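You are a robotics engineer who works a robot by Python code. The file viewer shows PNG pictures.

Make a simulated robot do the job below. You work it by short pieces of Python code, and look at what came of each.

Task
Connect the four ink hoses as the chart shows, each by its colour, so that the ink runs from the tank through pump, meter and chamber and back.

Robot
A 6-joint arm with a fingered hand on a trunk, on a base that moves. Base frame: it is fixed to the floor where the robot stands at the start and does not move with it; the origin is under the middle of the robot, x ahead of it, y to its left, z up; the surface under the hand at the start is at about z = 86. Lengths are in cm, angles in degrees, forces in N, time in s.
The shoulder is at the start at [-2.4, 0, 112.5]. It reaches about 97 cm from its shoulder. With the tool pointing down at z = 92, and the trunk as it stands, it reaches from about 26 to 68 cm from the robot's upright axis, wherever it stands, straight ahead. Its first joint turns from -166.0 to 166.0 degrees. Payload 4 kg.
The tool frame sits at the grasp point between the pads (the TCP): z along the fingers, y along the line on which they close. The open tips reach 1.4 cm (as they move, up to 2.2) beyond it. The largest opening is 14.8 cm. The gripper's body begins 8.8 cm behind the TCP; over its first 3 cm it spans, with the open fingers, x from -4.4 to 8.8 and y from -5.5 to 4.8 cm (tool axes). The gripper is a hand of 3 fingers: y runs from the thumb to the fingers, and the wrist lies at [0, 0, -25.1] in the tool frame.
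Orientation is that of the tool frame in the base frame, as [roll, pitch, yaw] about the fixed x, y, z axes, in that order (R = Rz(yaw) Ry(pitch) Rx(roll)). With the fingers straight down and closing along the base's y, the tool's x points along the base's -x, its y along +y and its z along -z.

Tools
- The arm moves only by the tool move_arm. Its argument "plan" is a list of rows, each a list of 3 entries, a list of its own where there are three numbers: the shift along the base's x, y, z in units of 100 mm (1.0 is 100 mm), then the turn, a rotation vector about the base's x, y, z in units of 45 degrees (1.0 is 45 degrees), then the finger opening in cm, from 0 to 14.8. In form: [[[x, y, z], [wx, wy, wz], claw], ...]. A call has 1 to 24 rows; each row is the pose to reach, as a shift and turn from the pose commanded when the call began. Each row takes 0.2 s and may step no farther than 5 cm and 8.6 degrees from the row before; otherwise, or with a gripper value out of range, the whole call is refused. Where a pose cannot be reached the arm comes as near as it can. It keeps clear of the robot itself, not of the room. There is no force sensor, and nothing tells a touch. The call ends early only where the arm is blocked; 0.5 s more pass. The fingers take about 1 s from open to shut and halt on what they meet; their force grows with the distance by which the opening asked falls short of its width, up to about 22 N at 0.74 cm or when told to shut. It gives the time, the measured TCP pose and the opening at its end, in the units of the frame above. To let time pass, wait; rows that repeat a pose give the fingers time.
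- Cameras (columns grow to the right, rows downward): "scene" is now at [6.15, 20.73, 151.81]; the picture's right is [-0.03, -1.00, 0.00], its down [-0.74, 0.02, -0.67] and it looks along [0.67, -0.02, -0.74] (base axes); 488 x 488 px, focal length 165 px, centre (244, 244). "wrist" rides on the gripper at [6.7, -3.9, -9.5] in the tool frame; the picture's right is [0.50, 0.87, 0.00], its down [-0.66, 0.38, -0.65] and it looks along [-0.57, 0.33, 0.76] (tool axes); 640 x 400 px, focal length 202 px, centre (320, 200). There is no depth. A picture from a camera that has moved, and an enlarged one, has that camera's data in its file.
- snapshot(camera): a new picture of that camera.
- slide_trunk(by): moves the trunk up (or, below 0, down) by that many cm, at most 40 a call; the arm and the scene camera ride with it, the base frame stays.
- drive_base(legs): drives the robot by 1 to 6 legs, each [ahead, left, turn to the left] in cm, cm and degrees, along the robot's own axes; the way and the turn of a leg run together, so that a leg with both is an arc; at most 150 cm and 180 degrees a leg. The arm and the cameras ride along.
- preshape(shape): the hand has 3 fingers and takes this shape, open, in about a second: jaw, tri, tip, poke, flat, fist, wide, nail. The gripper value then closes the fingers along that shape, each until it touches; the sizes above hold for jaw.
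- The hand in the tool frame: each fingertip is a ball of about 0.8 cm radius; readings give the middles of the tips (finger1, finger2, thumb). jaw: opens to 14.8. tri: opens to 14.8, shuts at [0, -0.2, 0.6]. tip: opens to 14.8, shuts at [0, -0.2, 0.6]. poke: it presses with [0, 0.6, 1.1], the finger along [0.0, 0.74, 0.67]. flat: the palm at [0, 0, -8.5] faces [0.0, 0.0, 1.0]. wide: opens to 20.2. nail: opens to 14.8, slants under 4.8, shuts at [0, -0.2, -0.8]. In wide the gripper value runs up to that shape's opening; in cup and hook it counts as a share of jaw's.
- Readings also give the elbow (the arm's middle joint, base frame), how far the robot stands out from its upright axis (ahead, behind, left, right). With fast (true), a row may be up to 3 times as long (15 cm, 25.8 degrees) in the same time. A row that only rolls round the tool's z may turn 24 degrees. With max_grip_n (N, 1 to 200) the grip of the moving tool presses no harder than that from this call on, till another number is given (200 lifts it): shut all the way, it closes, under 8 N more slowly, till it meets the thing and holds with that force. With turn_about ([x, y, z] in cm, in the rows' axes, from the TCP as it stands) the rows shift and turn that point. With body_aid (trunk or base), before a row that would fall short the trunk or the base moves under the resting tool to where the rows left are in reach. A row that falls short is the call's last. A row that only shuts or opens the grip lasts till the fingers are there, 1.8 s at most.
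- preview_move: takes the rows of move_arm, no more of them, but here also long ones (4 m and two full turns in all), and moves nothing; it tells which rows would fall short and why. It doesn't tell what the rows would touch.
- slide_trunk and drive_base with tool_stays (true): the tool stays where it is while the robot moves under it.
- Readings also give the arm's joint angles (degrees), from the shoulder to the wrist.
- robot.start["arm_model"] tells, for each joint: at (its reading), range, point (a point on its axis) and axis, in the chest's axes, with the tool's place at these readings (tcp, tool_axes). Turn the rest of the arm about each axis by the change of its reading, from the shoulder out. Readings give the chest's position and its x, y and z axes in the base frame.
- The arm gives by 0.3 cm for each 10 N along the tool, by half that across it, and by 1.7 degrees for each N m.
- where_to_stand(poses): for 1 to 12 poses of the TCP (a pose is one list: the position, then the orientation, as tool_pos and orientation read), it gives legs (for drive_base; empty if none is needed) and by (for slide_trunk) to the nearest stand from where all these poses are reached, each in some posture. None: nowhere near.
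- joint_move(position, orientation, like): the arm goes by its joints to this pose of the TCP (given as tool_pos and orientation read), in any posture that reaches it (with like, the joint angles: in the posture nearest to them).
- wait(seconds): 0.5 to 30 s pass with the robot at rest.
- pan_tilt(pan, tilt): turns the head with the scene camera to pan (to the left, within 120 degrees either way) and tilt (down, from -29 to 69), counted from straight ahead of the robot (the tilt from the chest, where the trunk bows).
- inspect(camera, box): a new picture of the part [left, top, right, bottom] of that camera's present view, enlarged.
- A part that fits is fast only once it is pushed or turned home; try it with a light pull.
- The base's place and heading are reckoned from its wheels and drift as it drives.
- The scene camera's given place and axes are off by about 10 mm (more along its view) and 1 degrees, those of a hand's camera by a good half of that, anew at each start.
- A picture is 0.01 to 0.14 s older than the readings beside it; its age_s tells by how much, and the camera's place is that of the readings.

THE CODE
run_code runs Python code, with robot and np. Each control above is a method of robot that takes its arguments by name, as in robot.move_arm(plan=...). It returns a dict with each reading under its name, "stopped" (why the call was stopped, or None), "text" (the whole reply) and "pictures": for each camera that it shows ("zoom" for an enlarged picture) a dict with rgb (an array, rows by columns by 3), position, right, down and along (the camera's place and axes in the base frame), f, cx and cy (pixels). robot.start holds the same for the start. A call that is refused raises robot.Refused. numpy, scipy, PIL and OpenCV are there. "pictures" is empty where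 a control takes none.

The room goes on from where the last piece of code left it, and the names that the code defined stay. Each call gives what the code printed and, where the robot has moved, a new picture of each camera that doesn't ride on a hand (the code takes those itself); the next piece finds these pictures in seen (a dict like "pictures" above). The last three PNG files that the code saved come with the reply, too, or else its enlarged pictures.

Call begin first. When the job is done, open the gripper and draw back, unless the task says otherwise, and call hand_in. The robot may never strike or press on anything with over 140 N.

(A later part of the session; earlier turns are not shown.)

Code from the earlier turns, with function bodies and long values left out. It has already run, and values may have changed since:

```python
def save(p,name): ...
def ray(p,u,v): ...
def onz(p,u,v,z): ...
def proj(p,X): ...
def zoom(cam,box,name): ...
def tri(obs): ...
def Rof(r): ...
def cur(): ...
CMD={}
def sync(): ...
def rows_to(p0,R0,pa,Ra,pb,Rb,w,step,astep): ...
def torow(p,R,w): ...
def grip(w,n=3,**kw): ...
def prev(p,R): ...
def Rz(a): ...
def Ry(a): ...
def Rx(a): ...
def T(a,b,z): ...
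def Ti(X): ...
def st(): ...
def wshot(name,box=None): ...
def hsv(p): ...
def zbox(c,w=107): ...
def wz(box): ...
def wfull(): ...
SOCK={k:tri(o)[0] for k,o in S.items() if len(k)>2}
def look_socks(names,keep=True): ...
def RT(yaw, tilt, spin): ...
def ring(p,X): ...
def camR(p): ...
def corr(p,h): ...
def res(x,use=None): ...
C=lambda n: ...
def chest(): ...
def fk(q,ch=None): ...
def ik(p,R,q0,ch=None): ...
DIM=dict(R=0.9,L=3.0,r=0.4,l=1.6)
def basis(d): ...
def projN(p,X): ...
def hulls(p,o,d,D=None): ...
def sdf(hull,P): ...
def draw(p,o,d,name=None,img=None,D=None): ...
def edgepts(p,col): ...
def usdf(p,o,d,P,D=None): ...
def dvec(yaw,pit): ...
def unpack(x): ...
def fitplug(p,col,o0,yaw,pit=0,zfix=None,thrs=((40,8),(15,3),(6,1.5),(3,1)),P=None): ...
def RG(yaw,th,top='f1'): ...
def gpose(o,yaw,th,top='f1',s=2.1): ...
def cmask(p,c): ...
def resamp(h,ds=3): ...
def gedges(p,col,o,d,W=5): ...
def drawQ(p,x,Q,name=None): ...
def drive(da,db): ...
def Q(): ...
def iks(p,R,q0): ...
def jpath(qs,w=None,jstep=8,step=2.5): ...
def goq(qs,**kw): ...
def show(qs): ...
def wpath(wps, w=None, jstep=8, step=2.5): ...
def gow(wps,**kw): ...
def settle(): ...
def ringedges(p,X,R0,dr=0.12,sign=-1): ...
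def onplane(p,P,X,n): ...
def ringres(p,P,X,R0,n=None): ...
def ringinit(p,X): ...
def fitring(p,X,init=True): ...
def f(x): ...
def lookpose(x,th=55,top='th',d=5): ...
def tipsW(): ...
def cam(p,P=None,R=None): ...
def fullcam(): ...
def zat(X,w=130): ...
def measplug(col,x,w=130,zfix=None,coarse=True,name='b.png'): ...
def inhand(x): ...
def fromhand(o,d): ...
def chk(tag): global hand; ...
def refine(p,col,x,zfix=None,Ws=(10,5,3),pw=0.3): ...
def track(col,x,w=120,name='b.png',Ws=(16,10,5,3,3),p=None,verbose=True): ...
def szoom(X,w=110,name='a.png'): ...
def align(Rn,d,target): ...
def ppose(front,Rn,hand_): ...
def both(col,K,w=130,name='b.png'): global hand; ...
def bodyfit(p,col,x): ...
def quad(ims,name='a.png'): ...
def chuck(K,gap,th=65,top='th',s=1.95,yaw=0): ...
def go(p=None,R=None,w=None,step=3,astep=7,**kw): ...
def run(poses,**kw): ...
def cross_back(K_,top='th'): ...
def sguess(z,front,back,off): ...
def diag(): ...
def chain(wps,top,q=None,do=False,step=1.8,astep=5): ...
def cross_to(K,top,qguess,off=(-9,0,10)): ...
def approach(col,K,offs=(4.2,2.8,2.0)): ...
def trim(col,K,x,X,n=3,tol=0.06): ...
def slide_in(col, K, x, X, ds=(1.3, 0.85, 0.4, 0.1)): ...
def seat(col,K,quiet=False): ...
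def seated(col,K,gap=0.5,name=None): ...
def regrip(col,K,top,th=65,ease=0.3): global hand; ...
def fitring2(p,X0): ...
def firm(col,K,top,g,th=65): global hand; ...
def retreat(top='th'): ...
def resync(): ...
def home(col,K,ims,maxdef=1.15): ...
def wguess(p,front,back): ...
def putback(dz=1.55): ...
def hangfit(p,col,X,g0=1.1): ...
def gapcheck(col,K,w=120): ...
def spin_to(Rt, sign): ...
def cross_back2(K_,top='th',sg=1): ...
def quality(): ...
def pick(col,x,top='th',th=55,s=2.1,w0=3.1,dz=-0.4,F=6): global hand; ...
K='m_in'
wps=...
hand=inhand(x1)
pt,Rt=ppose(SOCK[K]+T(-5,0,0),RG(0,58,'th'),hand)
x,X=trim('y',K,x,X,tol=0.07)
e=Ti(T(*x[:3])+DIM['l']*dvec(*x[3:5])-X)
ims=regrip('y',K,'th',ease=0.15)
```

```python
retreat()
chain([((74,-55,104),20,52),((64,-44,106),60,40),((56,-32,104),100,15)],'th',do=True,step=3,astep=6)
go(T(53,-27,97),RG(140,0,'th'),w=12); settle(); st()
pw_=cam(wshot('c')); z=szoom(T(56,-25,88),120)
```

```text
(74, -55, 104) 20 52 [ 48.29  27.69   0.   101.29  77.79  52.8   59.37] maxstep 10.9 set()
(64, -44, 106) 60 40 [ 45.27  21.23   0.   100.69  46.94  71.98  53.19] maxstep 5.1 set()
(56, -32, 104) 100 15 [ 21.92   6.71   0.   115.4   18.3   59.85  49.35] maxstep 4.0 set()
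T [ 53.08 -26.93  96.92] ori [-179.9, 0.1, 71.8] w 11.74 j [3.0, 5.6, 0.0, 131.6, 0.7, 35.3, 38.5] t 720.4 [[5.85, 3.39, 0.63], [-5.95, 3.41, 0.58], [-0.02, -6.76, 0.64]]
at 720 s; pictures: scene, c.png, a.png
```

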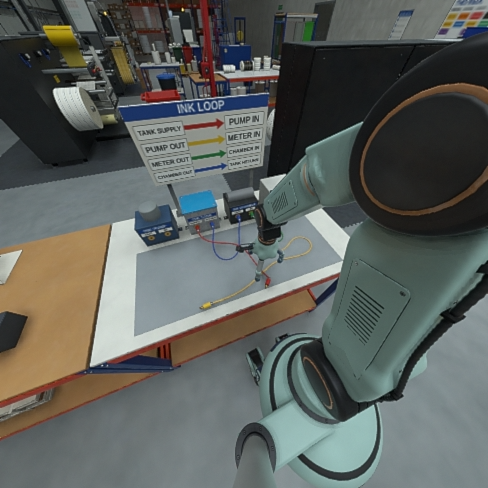

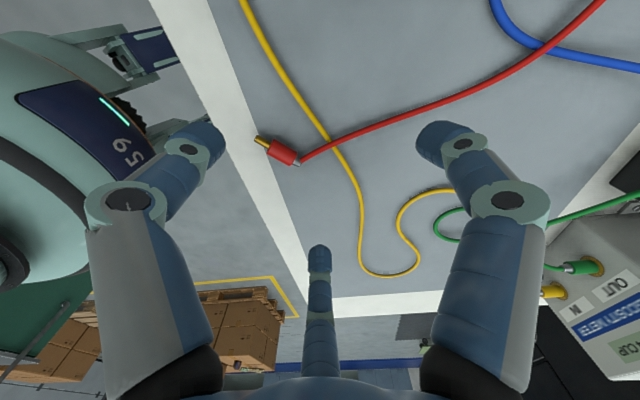

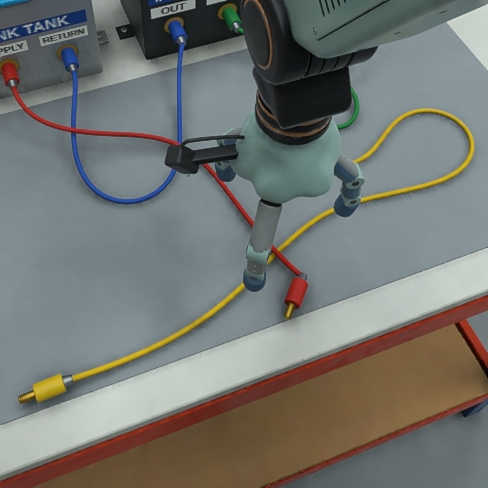

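```python
x=wguess(pw_,(270,147),(293,159)); print(x)
x,p=measplug('r',x,w=150)
root=Ti(T(*x[:3])-3.6*dvec(x[3],0)); 
for uv in [(310,155),(330,146),(360,133),(400,118)]:
    h=Ti(onz(pw_,*uv,86.7)); d=h-root; print(h,'angle off the axis',(np.degrees(np.arctan2(d[1],d[0]))-(x[3]-180)),np.linalg.norm(d[:2]))
```

```text
[ 47.46 -27.71  86.95 137.76   0.  ]
plug [ 47.54 -27.51  87.12 136.32  -1.33] [113, 54] 0.27
[ 51.34 -29.5   86.7 ] angle off the axis 66.25089317152359 1.2964567249926426
[ 53.63 -28.84  86.7 ] angle off the axis 62.02044969088939 3.678794243617402
[ 56.81 -27.98  86.7 ] angle off the axis 60.527815114185714 6.9711517013658035
[ 60.66 -27.16  86.7 ] angle off the axis 58.75907138076337 10.897364922683604
at 720 s; pictures: b.png
```

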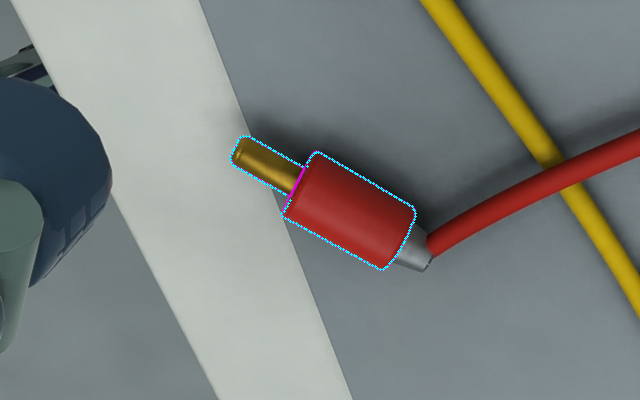

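```python
def swing(col,x,ang,sh,single='th',side=-90):
    d=dvec(x[3],0); far=dvec(x[3]+side,0); c=T(*x[:3])-1.35*d
    Rv=RG(x[3]+side,0,single); pv=c-0.5*far+[0,0,0.62]; print(iks(pv,Rv,Q()))
    go(pv+[0,0,6],w=4.2); go(pv+[0,0,6],Rv); go(pv+[0,0,2.5]); go(pv,step=0.8); st(); a=wz(zbox((320,200),200))
    grip(0,5,max_grip_n=5); settle(); st(); b=wz(zbox((320,200),200))
    root=T(*x[:3])-3.5*d
    go(pv+[0,0,0.7],step=0.4); ps=[]
    for i in range(1,13):
        Qz=Rz(ang*i/12); ps.append((root+Qz@(pv-root)+[0,0,0.7]+sh*i/12,Qz@Rv,0))
    run(ps); c_=wz(zbox((320,200),200))
    go(CMD['p']+[0,0,-0.65],step=0.3); grip(4.2,4); go(CMD['p']+[0,0,5],step=1.5); grip(8,2); settle(); st()
    xn=np.r_[Ti(root+sh+3.5*dvec(x[3]+ang,0)),x[3]+ang,0]
    x,p=measplug(col,xn,w=170,name=None); quad([a['rgb'],b['rgb'],c_['rgb'],p['ov']]); return x
x=swing('r',x,52,T(0.3,0,0))
```

```text
(array([  6.76,  15.77,   0.  , 142.44,   3.6 ,  14.27, 125.26]), 0.0, [])
T [ 48.26 -28.69  87.73] ori [179.9, 0.0, -21.8] w 4.19 j [6.4, 15.9, 0.0, 142.3, 3.1, 14.3, 126.2] t 726.6 [[2.46, 1.54, 0.65], [-2.55, 1.49, 0.56], [-0.01, -2.91, 0.6]]
T [ 48.25 -28.68  87.75] ori [179.9, 0.0, -21.8] w 2.31 j [6.4, 15.9, 0.0, 142.3, 3.1, 14.3, 126.2] t 729.1 [[1.69, 1.05, 0.51], [-1.81, 1.0, 0.61], [0.07, -1.78, 0.6]]
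T [ 48.43 -30.73  92.89] ori [-180.0, 0.1, 30.4] w 7.93 j [10.5, 7.2, 0.0, 140.9, 3.3, 24.5, 70.1] t 738.0 [[4.11, 2.37, 0.58], [-4.07, 2.48, 0.62], [0.04, -4.79, 0.65]]
plug [ 46.84 -30.41  87.23 185.2   11.59] [77, 39] 0.22
at 738 s; pictures: scene, a.png
```

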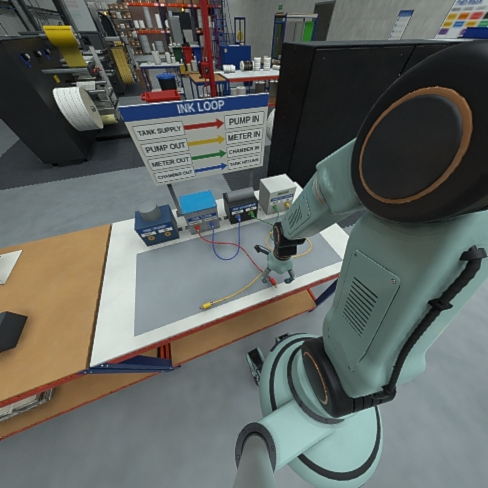

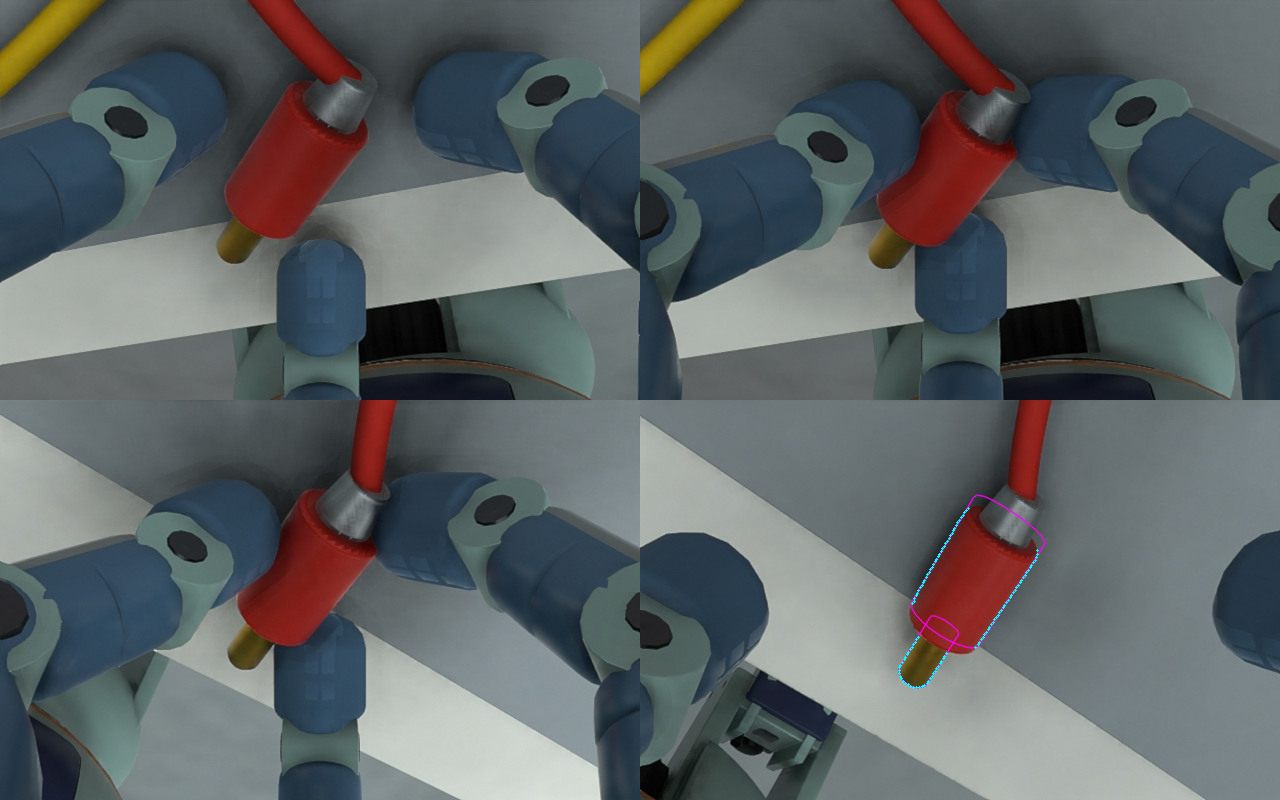

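```python
x=np.array([46.6,-30.4,87.1,184,0]); K='pump_in'
go(T(49,-30,99),w=6); spin_to(RG(x[3],0,'th'),1)
chain([((x[0]+1,x[1],95),x[3],50)],'th',do=True,step=3,astep=7)
go(*lookpose(x,top='th',d=4.0)); settle(); st(); diag()
x,p=measplug('r',x,w=150); wshot('c')
wps=[((49,-30,98),178,52),((56,-22,110),150,46),((62,-8,113),115,48),((68,2,110),85,46),((73,5,106),68,42)]
q=chain(wps,'th'); print(iks(*chuck(K,0.5,65,'th'),[-35,50,0,95,50,-45,150]))
```

```text
T [ 49.18 -29.94  99.04] ori [179.8, 0.0, 116.3] w 5.96 j [9.3, -1.7, 0.0, 137.1, 2.3, 36.9, -13.4] t 742.8 [[3.28, 1.81, 0.64], [-3.3, 1.85, 0.6], [0.05, -3.76, 0.63]]
(np.float64(47.6), np.float64(-30.4), 95) 184.0 50 [  4.92  33.91   0.   102.65  -5.03  85.62  -4.68] maxstep 6.6 set()
T [ 49.69 -27.01  91.16] ori [-124.9, 0.1, 116.1] w 5.97 j [1.0, 43.2, 0.0, 98.5, -2.7, 85.8, -1.8] t 746.3 [[3.28, 1.81, 0.64], [-3.3, 1.85, 0.6], [0.05, -3.76, 0.63]]
read-cmd [0.13 0.04 0.18] rot [-0.11  0.09 -0.  ] cam-cmdcam [ 0.1  -0.   -0.03] [-0.04  0.19  0.08] fk [0.09 0.1  0.16]
plug [ 46.75 -30.74  86.97 186.95   1.16] [104, 39] 0.19
(49, -30, 98) 178 52 [ 6.84 33.69  0.   97.78 -1.82 92.9  -2.65] maxstep 2.1 set()
(56, -22, 110) 150 46 [  8.12  25.45   0.    85.85  18.17 104.16  20.81] maxstep 3.1 set()
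(62, -8, 113) 115 48 [ 2.38 19.84  0.   90.98 42.4  88.02 52.44] maxstep 3.8 set()
(68, 2, 110) 85 46 [ -8.45  16.36   0.   101.08  55.23  55.96  72.02] maxstep 5.0 set()
(73, 5, 106) 68 42 [-15.02  20.06   0.   100.58  55.43  37.08  86.83] maxstep 4.8 set()
(array([-35.66,  51.59,   0.  ,  89.32,  55.35, -44.73, 147.32]), 0.0, [])
at 746 s; pictures: scene, b.png, c.png
```

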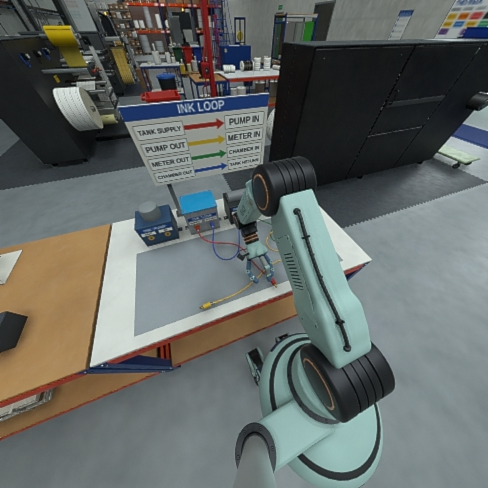

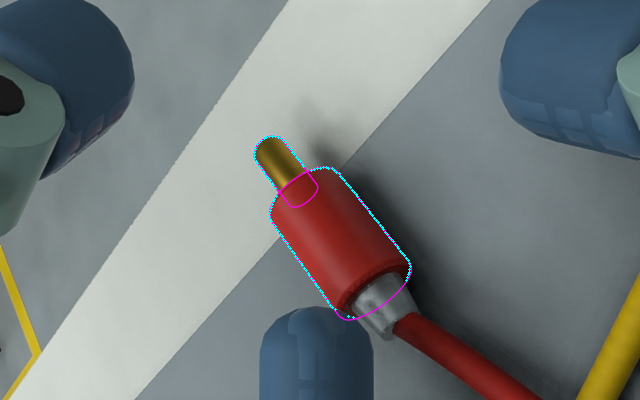

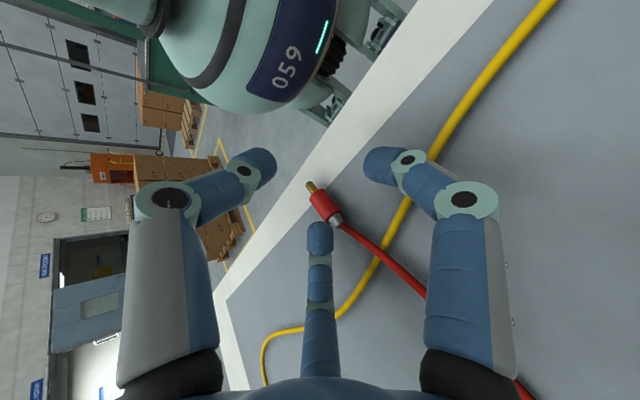

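```python
pick('r',x,dz=-0.45,s=2.15)
```

```text
T [ 49.16 -30.37  87.98] ori [-125.0, -0.1, 119.0] w 3.22 j [3.6, 46.7, 0.0, 98.6, -6.9, 81.9, -4.4] t 749.8 [[2.02, 0.89, 0.54], [-1.96, 0.78, 0.52], [-0.11, -2.29, 0.47]]
T [ 49.   -30.41  87.82] ori [-124.9, 0.0, 118.9] w 1.56 j [3.6, 46.8, 0.0, 98.8, -7.0, 81.7, -4.4] t 752.2 [[1.58, 0.44, 0.51], [-1.48, 0.48, 0.66], [0.06, -1.3, 0.47]]
T [ 48.94 -30.5   89.31] ori [-125.1, 0.0, 119.0] w 1.59 j [3.8, 44.6, 0.0, 99.8, -7.0, 82.8, -4.6] t 754.4 [[1.58, 0.44, 0.51], [-1.46, 0.62, 0.49], [0.03, -1.22, 0.53]]
plug [  46.65  -30.99   88.47 -172.59   -3.69] [82, 45] 0.25
hand (array([-0.23, -0.54,  2.33]), array([-0.01, -0.52,  0.85]))
tips along/up [[-2.08, 0.11], [-2.16, -0.03], [-1.18, 1.51]]
at 754 s; pictures: scene, b.png
```

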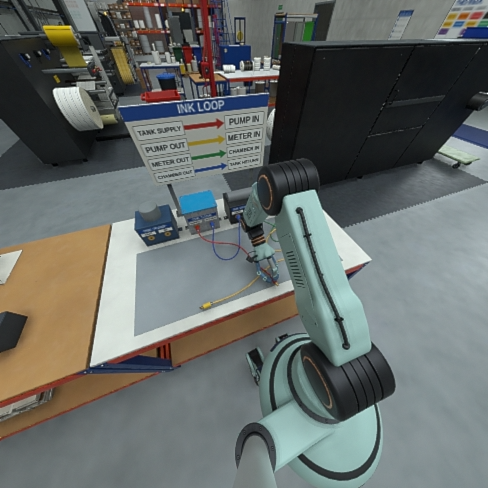

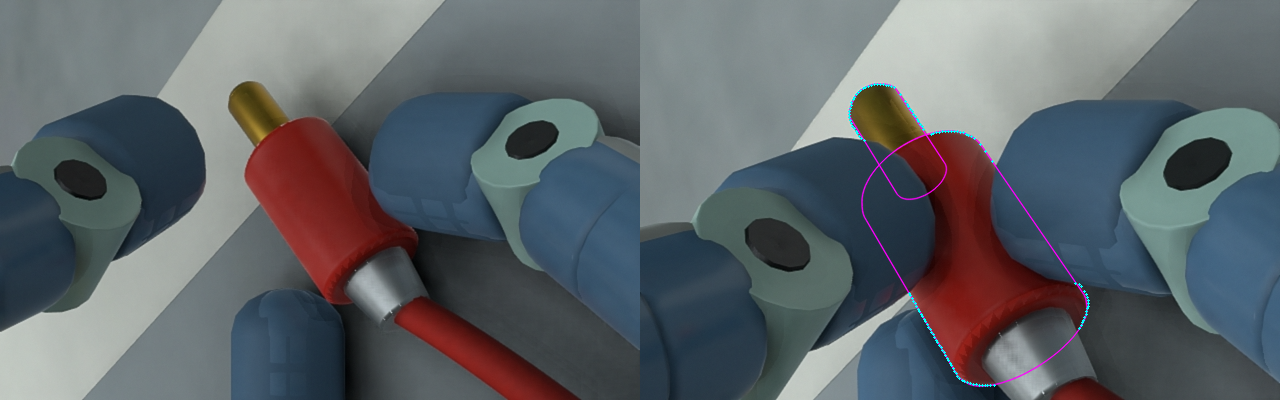

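```python
chain(wps,'th',do=True,step=1.5,astep=4); st()
x1,p2=track('r',fromhand(*hand),name=None); hand=inhand(x1); quality()
szoom(T(70,-8,90),130,name='c.png')
cross_to(K,'th',[-40,35,0,105,62,-38,140],off=(-9,0,9))
pt,Rt=ppose(SOCK[K]+T(-5,0,0),CMD['R'],hand); print(iks(pt,Rt,Q()))
go(pt,Rt,step=1.5); settle(); st()
x,X,n=both('r',K); quality(); wshot('a')
```

```text
(49, -30, 98) 178 52 [ 6.84 33.69  0.   97.78 -1.82 92.9  -2.65] maxstep 1.8 set()
(56, -22, 110) 150 46 [  8.12  25.45   0.    85.85  18.17 104.16  20.81] maxstep 2.6 set()
(62, -8, 113) 115 48 [ 2.38 19.84  0.   90.98 42.4  88.02 52.44] maxstep 3.4 set()
(68, 2, 110) 85 46 [ -8.45  16.36   0.   101.08  55.23  55.96  72.02] maxstep 4.4 set()
(73, 5, 106) 68 42 [-15.02  20.06   0.   100.58  55.43  37.08  86.83] maxstep 3.8 set()
T [ 72.3    3.34 107.2 ] ori [-137.7, -0.1, -0.1] w 1.41 j [-15.1, 20.1, 0.0, 100.6, 56.1, 36.9, 86.5] t 764.0 [[1.4, 0.65, 0.46], [-1.44, 0.65, 0.48], [0.03, -1.22, 0.53]]
plug [ 72.87   5.22 105.62  67.89 -19.14] [89, 42] 0.28
tips along/up [[-2.21, -0.02], [-2.2, -0.03], [-1.25, 1.5]]
[-41.7   33.34   0.   105.24  67.18 -43.88 139.37] 0.0 []
T [ 76.1    8.   101.28] ori [-118.8, 0.1, -68.0] w 1.41 j [-41.7, 33.6, 0.0, 104.9, 67.4, -44.0, 139.3] t 767.5 [[1.4, 0.65, 0.46], [-1.4, 0.64, 0.48], [0.03, -1.22, 0.53]]
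(array([-37.93,  46.56,   0.  ,  97.11,  58.41, -44.1 , 147.45]), 0.0, [])
T [80.13  7.95 92.19] ori [-118.8, 0.0, -67.9] w 1.41 j [-38.0, 46.7, 0.0, 96.8, 58.8, -44.1, 147.1] t 769.8 [[1.4, 0.65, 0.46], [-1.4, 0.64, 0.48], [0.03, -1.22, 0.53]]
plug [82.45  8.13 91.37 -0.33 -2.91] [94, 25] 0.22
ring [87.45  8.17 91.43] 120 0.18 tip-ring [-3.43 -0.05 -0.13] hand [-0.21 -0.34  2.48] [ 0.01 -0.44  0.9 ]
tips along/up [[-2.24, -0.01], [-2.23, -0.01], [-1.36, 1.64]]
at 770 s; pictures: scene, c.png, b.png, a.png
```

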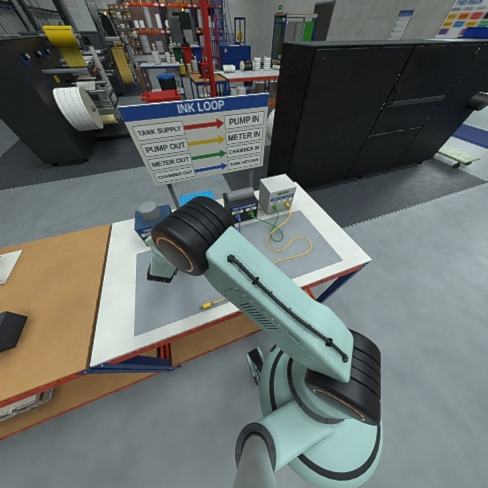

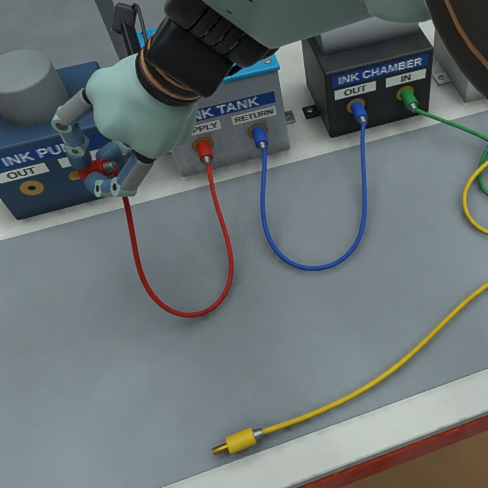

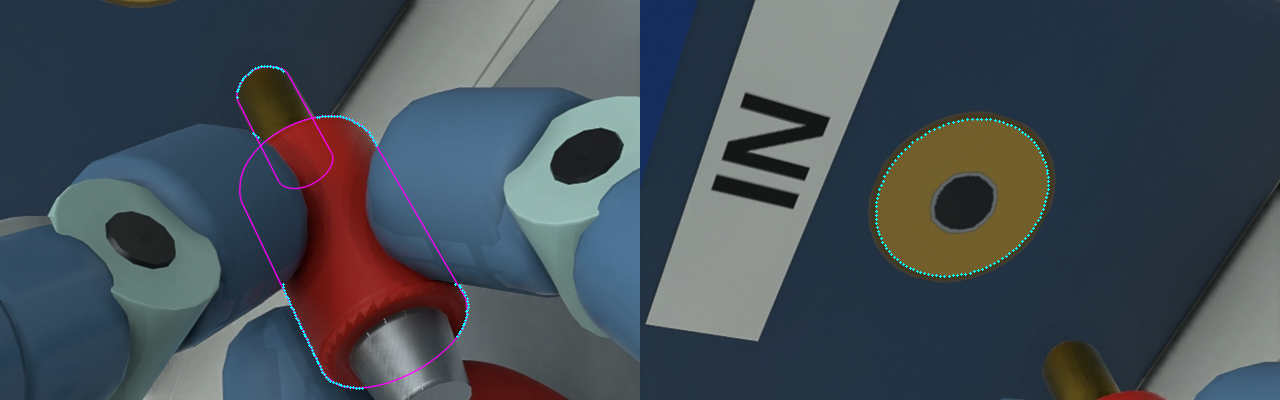

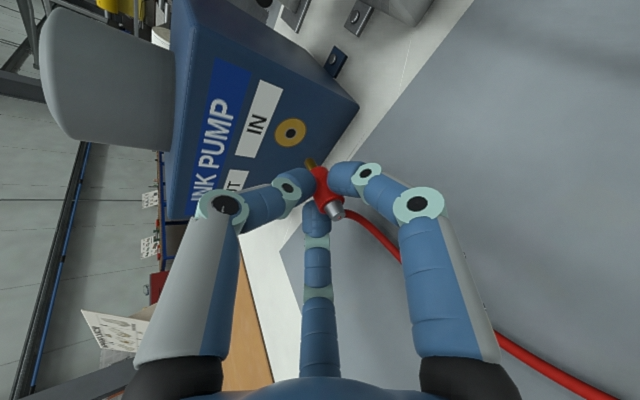

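```python
SOCK[K]=X
x,X=approach('r',K,offs=(2.9,2.05))
x,X=trim('r',K,x,X,tol=0.07)
e=Ti(T(*x[:3])+DIM['l']*dvec(*x[3:5])-X); assert np.hypot(e[1],e[2])<0.12
slide_in('r',K,x,X,ds=(1.3,0.85,0.4))
```

```text
plug [84.53  8.15 91.46 -0.03  0.58] [94, 45] 0.28
ring [87.4   8.09 91.34] 111 0.24 tip-ring [-1.3   0.06  0.13] hand [-0.18 -0.36  2.45] [ 0.01 -0.45  0.89]
plug [85.33  8.07 91.38  0.39  0.03] [92, 51] 0.39
ring [87.43  8.03 91.41] 106 0.3 tip-ring [-0.52  0.06 -0.03] hand [-0.16 -0.38  2.41] [ 0.   -0.45  0.89]
T [83.05  8.09 92.18] ori [-116.5, 0.2, -67.5] w 1.41 j [-36.3, 49.5, 0.0, 92.1, 55.9, -43.9, 147.5] t 772.2 [[1.4, 0.65, 0.46], [-1.4, 0.64, 0.48], [0.03, -1.22, 0.53]]
front-ring [-1.21  0.   -0.05] slip [ 0.01  0.01 -0.  ] ringshift [-0.07  0.05  0.01] 83 73 tcp err [0.03 0.1  0.1 ] w 1.41
front-ring [-1.07  0.02 -0.07] slip [-0.05  0.01 -0.02] ringshift [0.17 0.04 0.02] 83 69 tcp err [-0.2   0.24  0.23] w 1.41
front-ring [-0.64  0.03 -0.12] slip [-0.08 -0.    0.02] ringshift [0.15 0.01 0.11] 83 56 tcp err [-0.21  0.18  0.04] w 1.44
at 776 s; pictures: scene, b.png, a.png
```

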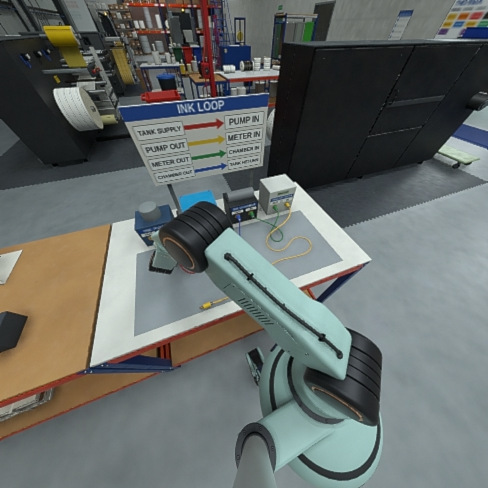

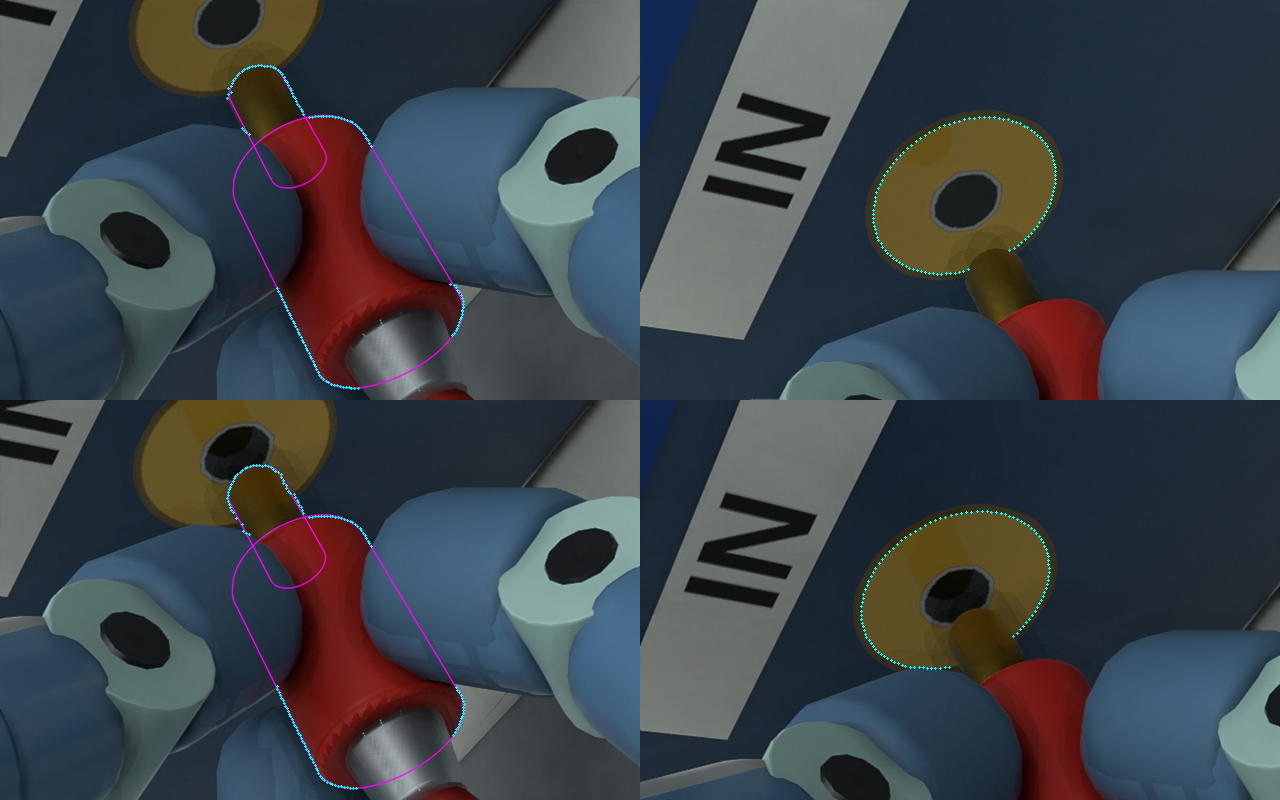

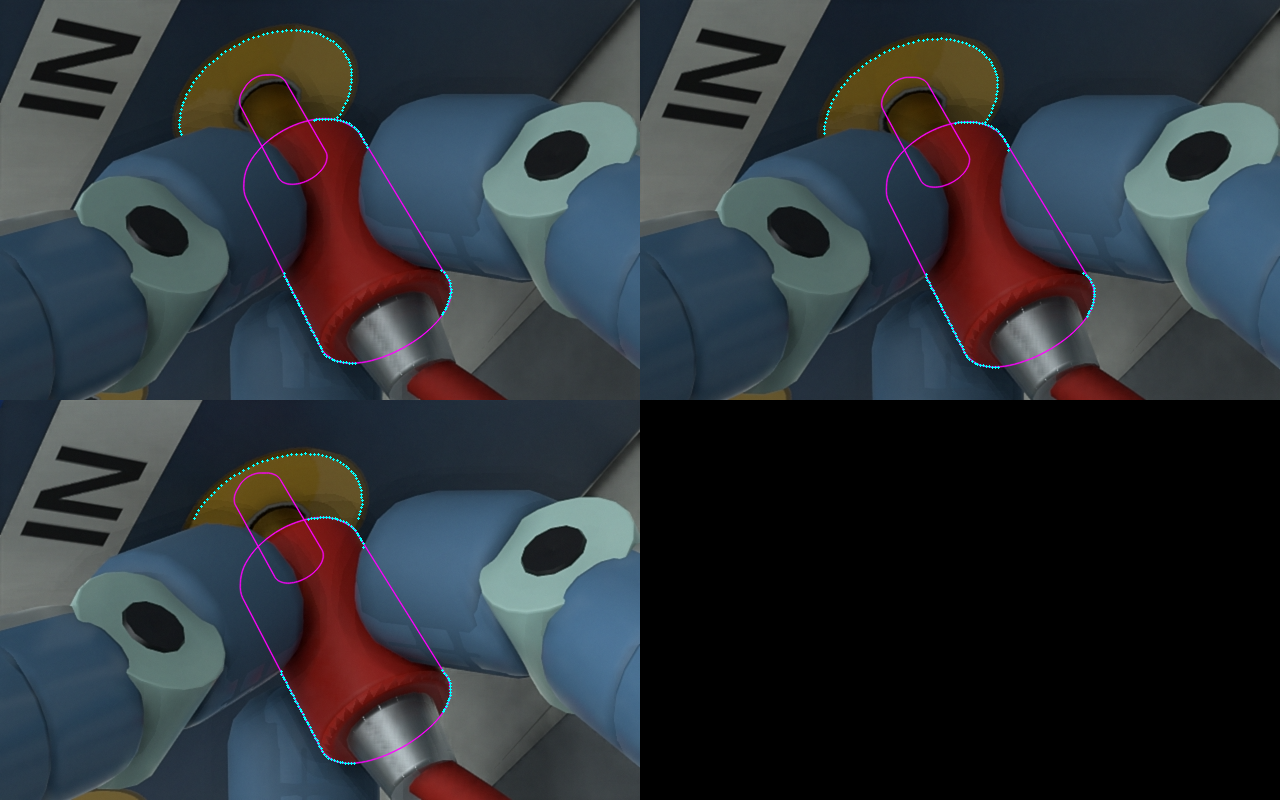

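```python
ims=regrip('r',K,'th',ease=0.15); home('r',K,ims)
```

```text
[-35.62  51.86   0.    89.    55.34 -44.68 147.28] 0.0 []
FREE front-ring [-0.67 -0.01 -0.06] ang [1.71 0.81] ringshift [-0.11  0.03  0.01] 171 56
T [84.28  8.08 91.94] ori [-114.7, 0.3, -67.9] w 1.48 j [-35.8, 51.6, 0.0, 89.5, 55.0, -45.1, 147.9] t 782.2 [[1.31, 0.77, 0.46], [-1.23, 0.73, 0.52], [0.01, -1.47, 0.46]]
front-ring [-0.58  0.05 -0.11] slip [-0.03  0.11 -0.09] ringshift [-0.12  0.07  0.02] 88 57 tcp err [0.13 0.02 0.27] w 1.48
front-ring [-0.57  0.05 -0.15] slip [-0.14  0.11 -0.1 ] ringshift [ 0.36 -0.    0.03] 90 57 tcp err [-0.29  0.07  0.09] w 1.54
front-ring [-0.56  0.05 -0.14] slip [-0.2   0.09 -0.11] ringshift [ 0.49 -0.03  0.01] 92 57 tcp err [-0.38  0.08  0.12] w 1.58
front-ring [-0.48  0.06 -0.14] slip [-0.22  0.08 -0.15] ringshift [ 0.59 -0.05 -0.03] 90 55 tcp err [-0.49  0.19  0.19] w 1.6
front-ring [-0.44  0.08 -0.15] slip [-0.31  0.06 -0.19] ringshift [ 0.67 -0.08 -0.07] 93 54 tcp err [-0.54  0.22  0.23] w 1.62
front-ring [-0.35  0.08 -0.15] slip [-0.31  0.06 -0.18] ringshift [ 0.77 -0.08 -0.05] 92 53 tcp err [-0.74  0.11  0.15] w 1.69
front-ring [ 0.09  0.09 -0.16] slip [-0.32  0.05 -0.14] ringshift [ 0.52 -0.11 -0.01] 91 46 tcp err [-0.54  0.08  0.28] w 1.7
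clicked True
pull:
front-ring [ 0.11  0.08 -0.15] slip [-0.15  0.08 -0.08] ringshift [-0.25 -0.06  0.05] 90 46 tcp err [0.14 0.23 0.18] w 1.59
FREE front-ring [-0.03 -0.01 -0.01] ang [0.88 0.25] ringshift [-0.03  0.01  0.05] 169 55
at 794 s; pictures: scene, a.png
```

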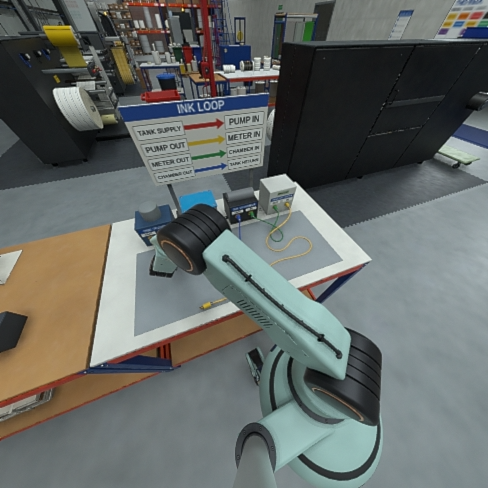

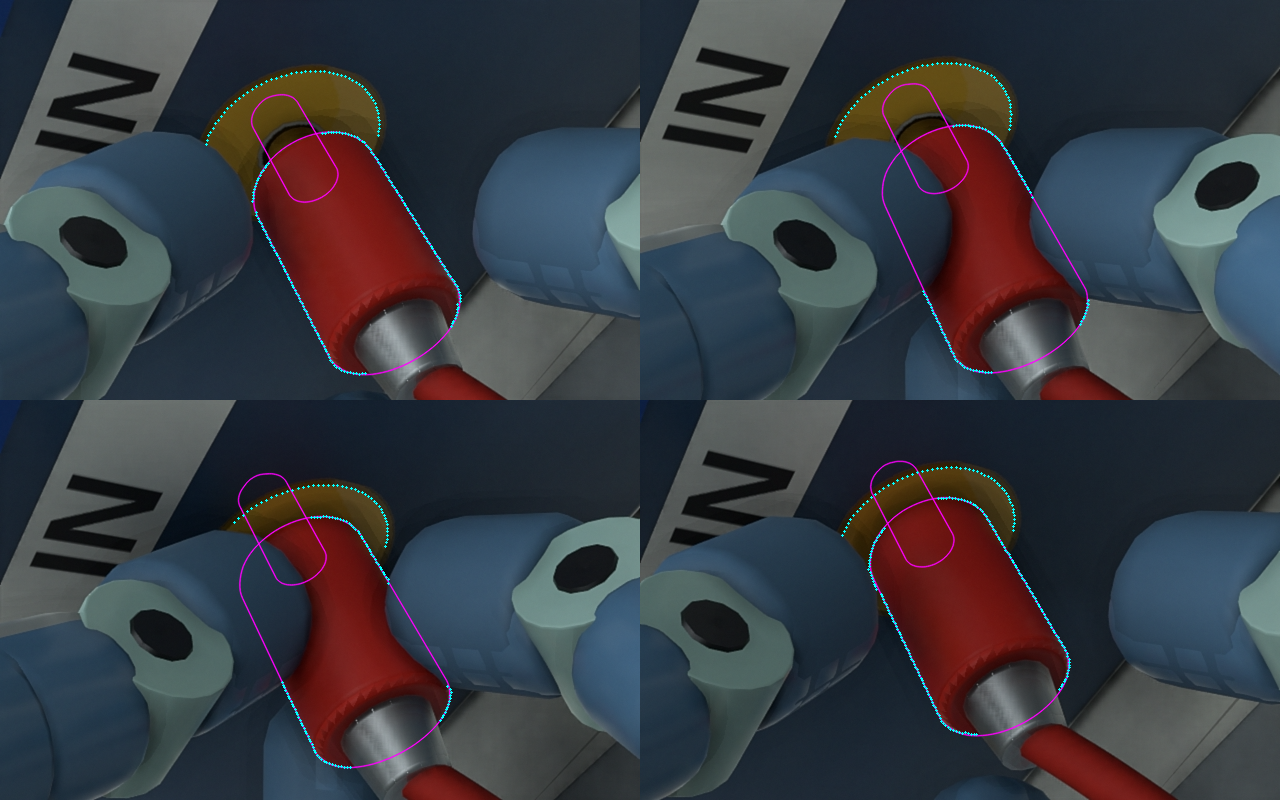

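```python
def cross_back2(K_,top='th',sg=1,yaw=55):
    pC,RC_=gpose(SOCK[K_]+T(-9,0,8),0,55,top); go(pC,RC_); qC=Q()
    pB,RB=gpose(SOCK[K_]+T(-15,-2*sg,13),yaw*sg,42,top); qB,e,b=iks(pB,RB,[qC[0]+20*sg,20,0,105,60*sg,35,80*sg]); print(qB,e,b); assert not b
    qM=(qB+qC)/2; qM[5]=0
    gow([((pB+pC)/2,qM),(pB,qB)])
retreat(); cross_back2(K,yaw=68); st()
x=np.array([48.2,-0.4,87.1,93,0]); K='pump_out'
grip(6,1)
chain([((58,0,102),88,46),((x[0]+1,x[1],95),x[3],52)],'th',do=True,step=3,astep=7)
print(iks(*lookpose(x,top='th',d=4.0),Q()),iks(*gpose(T(*x[:3]),x[3],55,'th'),Q()))
go(*lookpose(x,top='th',d=4.0)); settle(); st(); diag()
x,p=measplug('y',x,w=150); wshot('c'); szoom(T(66,-20,88),170)
```

```text
[-16.61  20.85   0.   102.26  58.1   34.61  84.57] 0.0 []
T [ 71.7    4.37 105.66] ori [-137.9, -0.3, 0.1] w 3.42 j [-16.4, 21.0, 0.0, 102.1, 58.6, 34.6, 83.8] t 800.0 [[2.13, 1.17, 0.59], [-2.03, 1.26, 0.64], [0.02, -2.48, 0.5]]
(58, 0, 102) 88 46 [ -7.78  12.65   0.   123.83  66.6   48.97  49.42] maxstep 6.7 set()
(np.float64(49.2), np.float64(-0.4), 95) 93.0 52 [ -5.66  19.37   0.   138.62  82.83  51.6   18.43] maxstep 7.9 set()
(array([ -2.14,  31.36,   0.  , 133.71,  85.72,  54.93,   8.96]), 0.0, []) (array([ -4.23,  35.38,   0.  , 137.88,  93.6 ,  54.49,  -1.08]), 0.0, [])
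T [51.79 -3.23 90.88] ori [-125.1, -0.1, 25.0] w 6.05 j [-2.3, 31.7, 0.0, 133.0, 85.7, 54.7, 9.4] t 804.5 [[3.28, 1.93, 0.58], [-3.35, 1.87, 0.57], [0.02, -3.86, 0.6]]
read-cmd [ 0.29  0.18 -0.1 ] rot [-0.09 -0.11 -0.1 ] cam-cmdcam [ 0.31  0.11 -0.22] [ 0.01 -0.06 -0.12] fk [ 0.4   0.09 -0.17]
plug [47.77 -0.56 87.23 91.1   1.3 ] [99, 43] 0.11
at 804 s; pictures: scene, b.png, c.png, a.png
```

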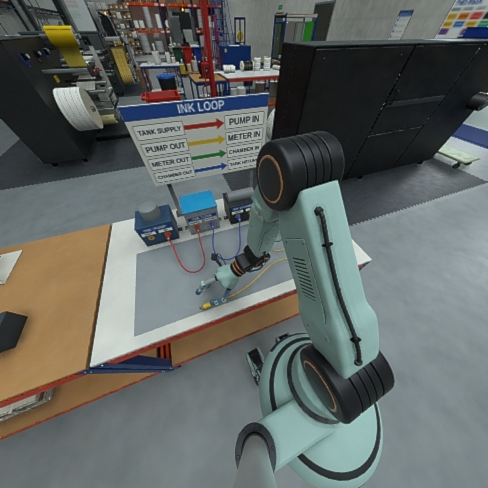

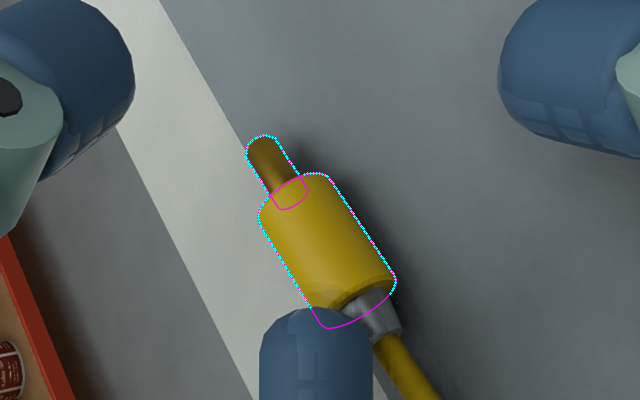

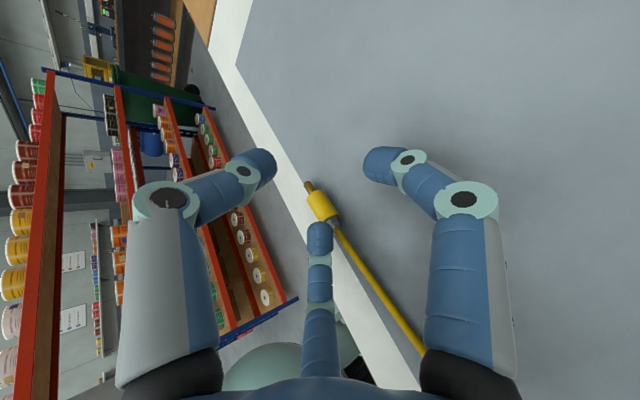

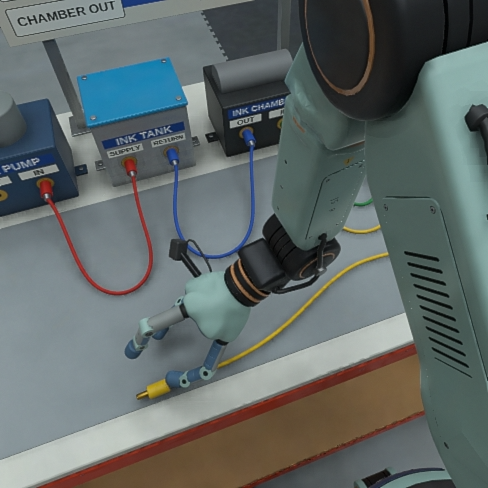

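```python
pick('y',x,dz=-0.45,s=2.15)
wps=[((49,2,93),91,55),((51,18,95),90,55),((55,32,97),88,54),((64,28,102),80,48),((72,18,105),72,42)]
q=chain(wps,'th'); print(iks(*chuck(K,0.5,65,'th'),[-40,50,0,85,60,-45,140]))
```

```text
T [47.95 -2.69 87.97] ori [-125.1, -0.1, 23.1] w 2.98 j [-3.9, 35.7, 0.0, 139.2, 96.5, 54.6, -3.3] t 808.0 [[2.01, 0.9, 0.45], [-2.03, 0.93, 0.68], [0.02, -2.36, 0.62]]
T [47.91 -2.72 88.04] ori [-125.1, 0.0, 23.2] w 1.21 j [-4.0, 35.9, 0.0, 139.2, 96.6, 54.6, -3.3] t 810.4 [[1.37, 0.59, 0.57], [-1.51, 0.78, 0.69], [-0.02, -1.08, 0.5]]
T [47.89 -2.59 89.6 ] ori [-125.1, 0.0, 23.2] w 1.12 j [-4.0, 32.7, 0.0, 140.1, 95.0, 54.3, -0.5] t 812.6 [[1.45, 0.74, 0.61], [-1.43, 0.76, 0.63], [0.04, -0.99, 0.54]]
plug [47.64 -0.37 88.59 89.49 -3.25] [86, 48] 0.28
hand (array([-0.13, -0.46,  2.45]), array([ 0.03, -0.53,  0.85]))
tips along/up [[-2.15, -0.05], [-2.22, -0.08], [-1.34, 1.46]]
(49, 2, 93) 91 55 [ -8.51  24.55   0.   139.45  93.07  52.97  10.28] maxstep 3.8 set()
(51, 18, 95) 90 55 [-31.59  27.05   0.   125.9  107.37  42.48  22.52] maxstep 2.7 set()
(55, 32, 97) 88 54 [-43.33  35.31   0.   102.33 100.44  30.4   44.84] maxstep 3.3 set()
(64, 28, 102) 80 48 [-37.86  31.67   0.    93.33  69.19  27.23  79.98] maxstep 6.4 set()
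(72, 18, 105) 72 42 [-28.13  28.02   0.    89.47  48.36  32.64 100.32] maxstep 2.8 set()
(array([-41.6 ,  57.03,   0.  ,  76.59,  68.12, -44.83, 135.5 ]), 0.0, [])
at 813 s; pictures: scene, b.png
```

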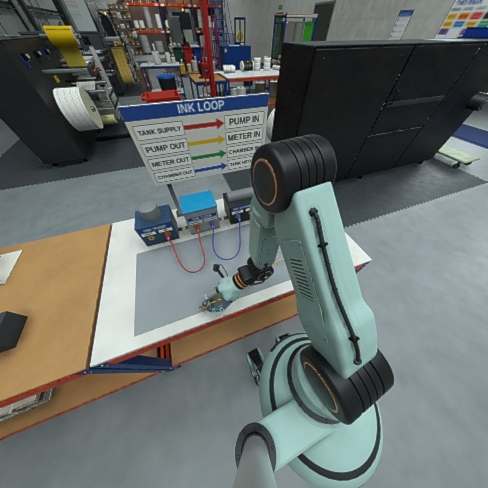

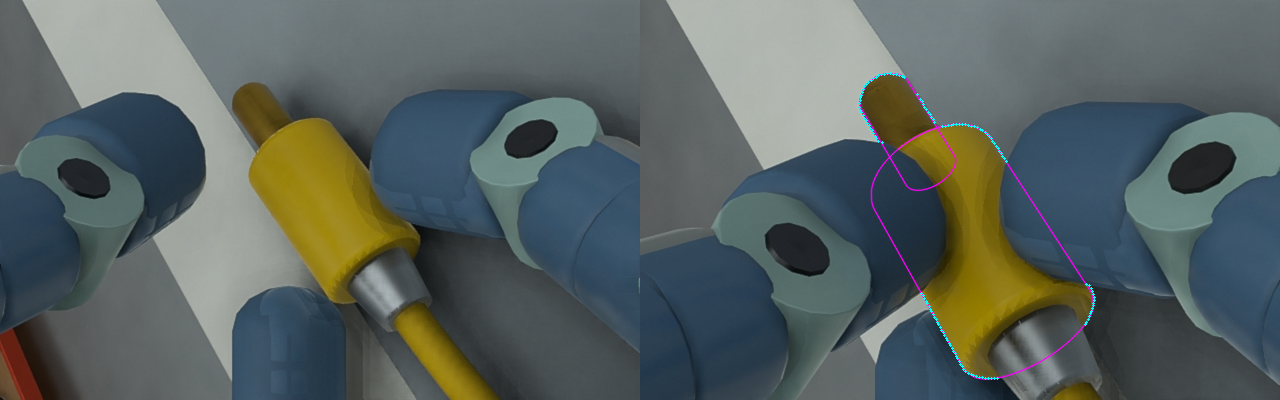

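```python
chain(wps[:2],'th',do=True,step=1.2,astep=4); szoom(T(66,-35,88),130,name='a.png')
chain([((54,30,97),88,54)],'th',do=True,step=1.0,astep=4); szoom(T(66,-30,88),150,name='c.png'); st()
x1,p2=track('y',fromhand(*hand)); hand=inhand(x1); quality()
```

```text
(49, 2, 93) 91 55 [ -8.51  24.55   0.   139.45  93.07  52.97  10.28] maxstep 2.3 set()
(51, 18, 95) 90 55 [-31.59  27.05   0.   125.9  107.37  42.48  22.52] maxstep 2.0 set()
(54, 30, 97) 88 54 [-42.49  33.09   0.   106.96 103.56  31.44  40.47] maxstep 1.7 set()
T [54.   28.18 98.35] ori [-125.8, -0.3, 20.0] w 1.29 j [-42.3, 33.3, 0.0, 106.7, 103.9, 31.6, 39.9] t 820.4 [[1.49, 0.73, 0.57], [-1.43, 0.76, 0.63], [-0.04, -1.15, 0.52]]
plug [53.9  30.21 97.09 86.38 -4.05] [84, 57] 0.28
tips along/up [[-2.14, -0.03], [-2.19, -0.09], [-1.23, 1.59]]
at 820 s; pictures: scene, a.png, c.png, b.png
```

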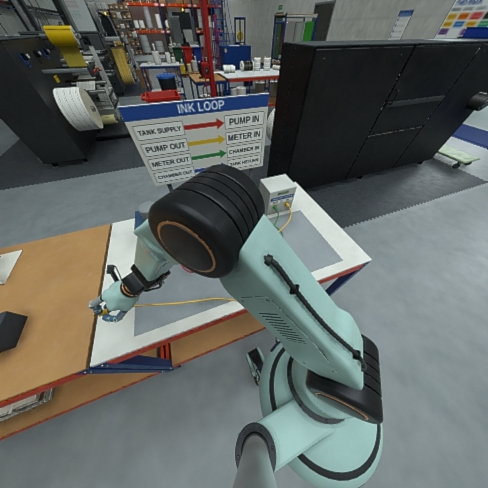

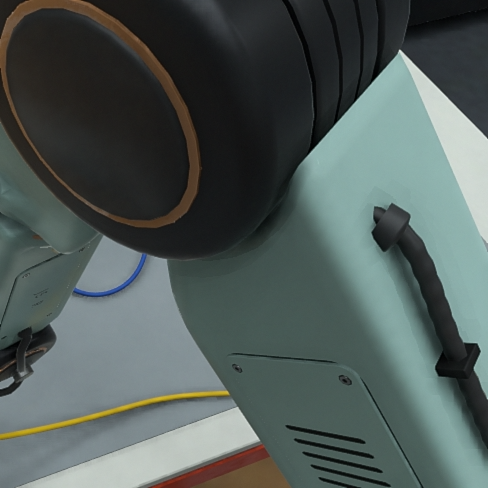

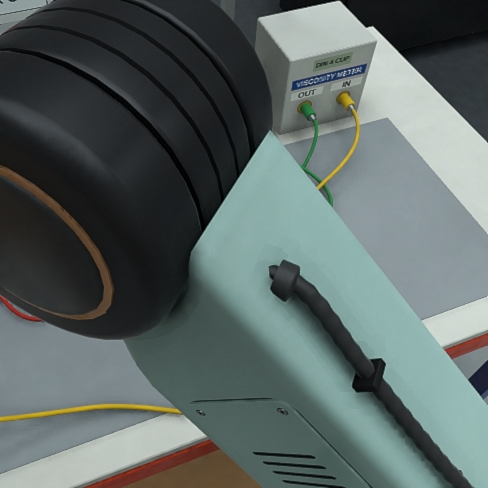

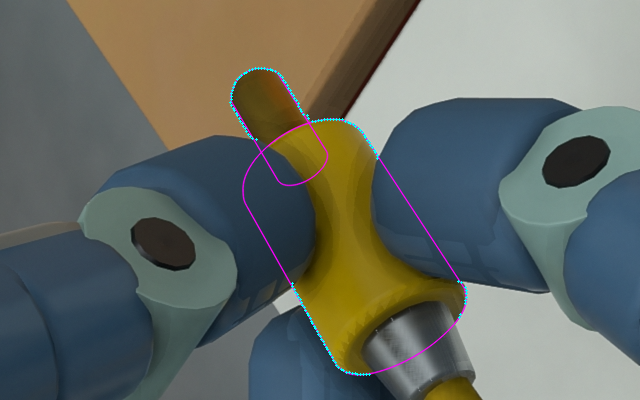

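```python
chain(wps[3:],'th',do=True,step=1.3,astep=4); st()
szoom(T(60,-25,88),170,name='c.png')
cross_to(K,'th',[-46,40,0,95,75,-42,128],off=(-9,0,9))
pt,Rt=ppose(SOCK[K]+T(-5,0,0),CMD['R'],hand); print(iks(pt,Rt,Q()))
go(pt,Rt,step=1.5); settle(); st()
x,X,n=both('y',K); quality(); wshot('a')
```

```text
(64, 28, 102) 80 48 [-37.86  31.67   0.    93.32  69.19  27.23  79.99] maxstep 4.8 set()
(72, 18, 105) 72 42 [-28.13  28.02   0.    89.46  48.35  32.65 100.33] maxstep 2.2 set()
T [ 71.71  16.35 106.22] ori [-138.0, -0.1, 4.0] w 1.3 j [-27.9, 28.3, 0.0, 88.9, 48.2, 32.7, 100.4] t 825.2 [[1.49, 0.73, 0.57], [-1.43, 0.76, 0.63], [-0.04, -1.15, 0.52]]
[-47.04  38.08   0.    92.79  82.07 -42.47 124.69] 0.0 []
T [ 75.97  15.66 101.6 ] ori [-122.0, -0.2, -66.3] w 1.28 j [-46.9, 38.4, 0.0, 92.3, 82.3, -42.4, 124.2] t 828.5 [[1.49, 0.73, 0.57], [-1.43, 0.76, 0.63], [-0.04, -1.15, 0.52]]
(array([-43.26,  50.44,   0.  ,  84.92,  73.88, -40.7 , 132.17]), 0.0, [])
T [79.9  15.57 92.65] ori [-121.7, 0.1, -66.3] w 1.27 j [-43.0, 50.7, 0.0, 84.5, 73.7, -40.5, 132.2] t 830.9 [[1.49, 0.73, 0.57], [-1.43, 0.76, 0.63], [-0.04, -1.15, 0.52]]
plug [82.21 15.68 91.6   0.37 -1.43] [92, 33] 0.26
ring [87.38 15.73 91.43] 120 0.25 tip-ring [-3.6  -0.05  0.13] hand [-0.14 -0.41  2.47] [ 0.02 -0.51  0.86]
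tips along/up [[-2.18, -0.01], [-2.21, -0.07], [-1.31, 1.63]]
at 831 s; pictures: scene, c.png, b.png, a.png
```

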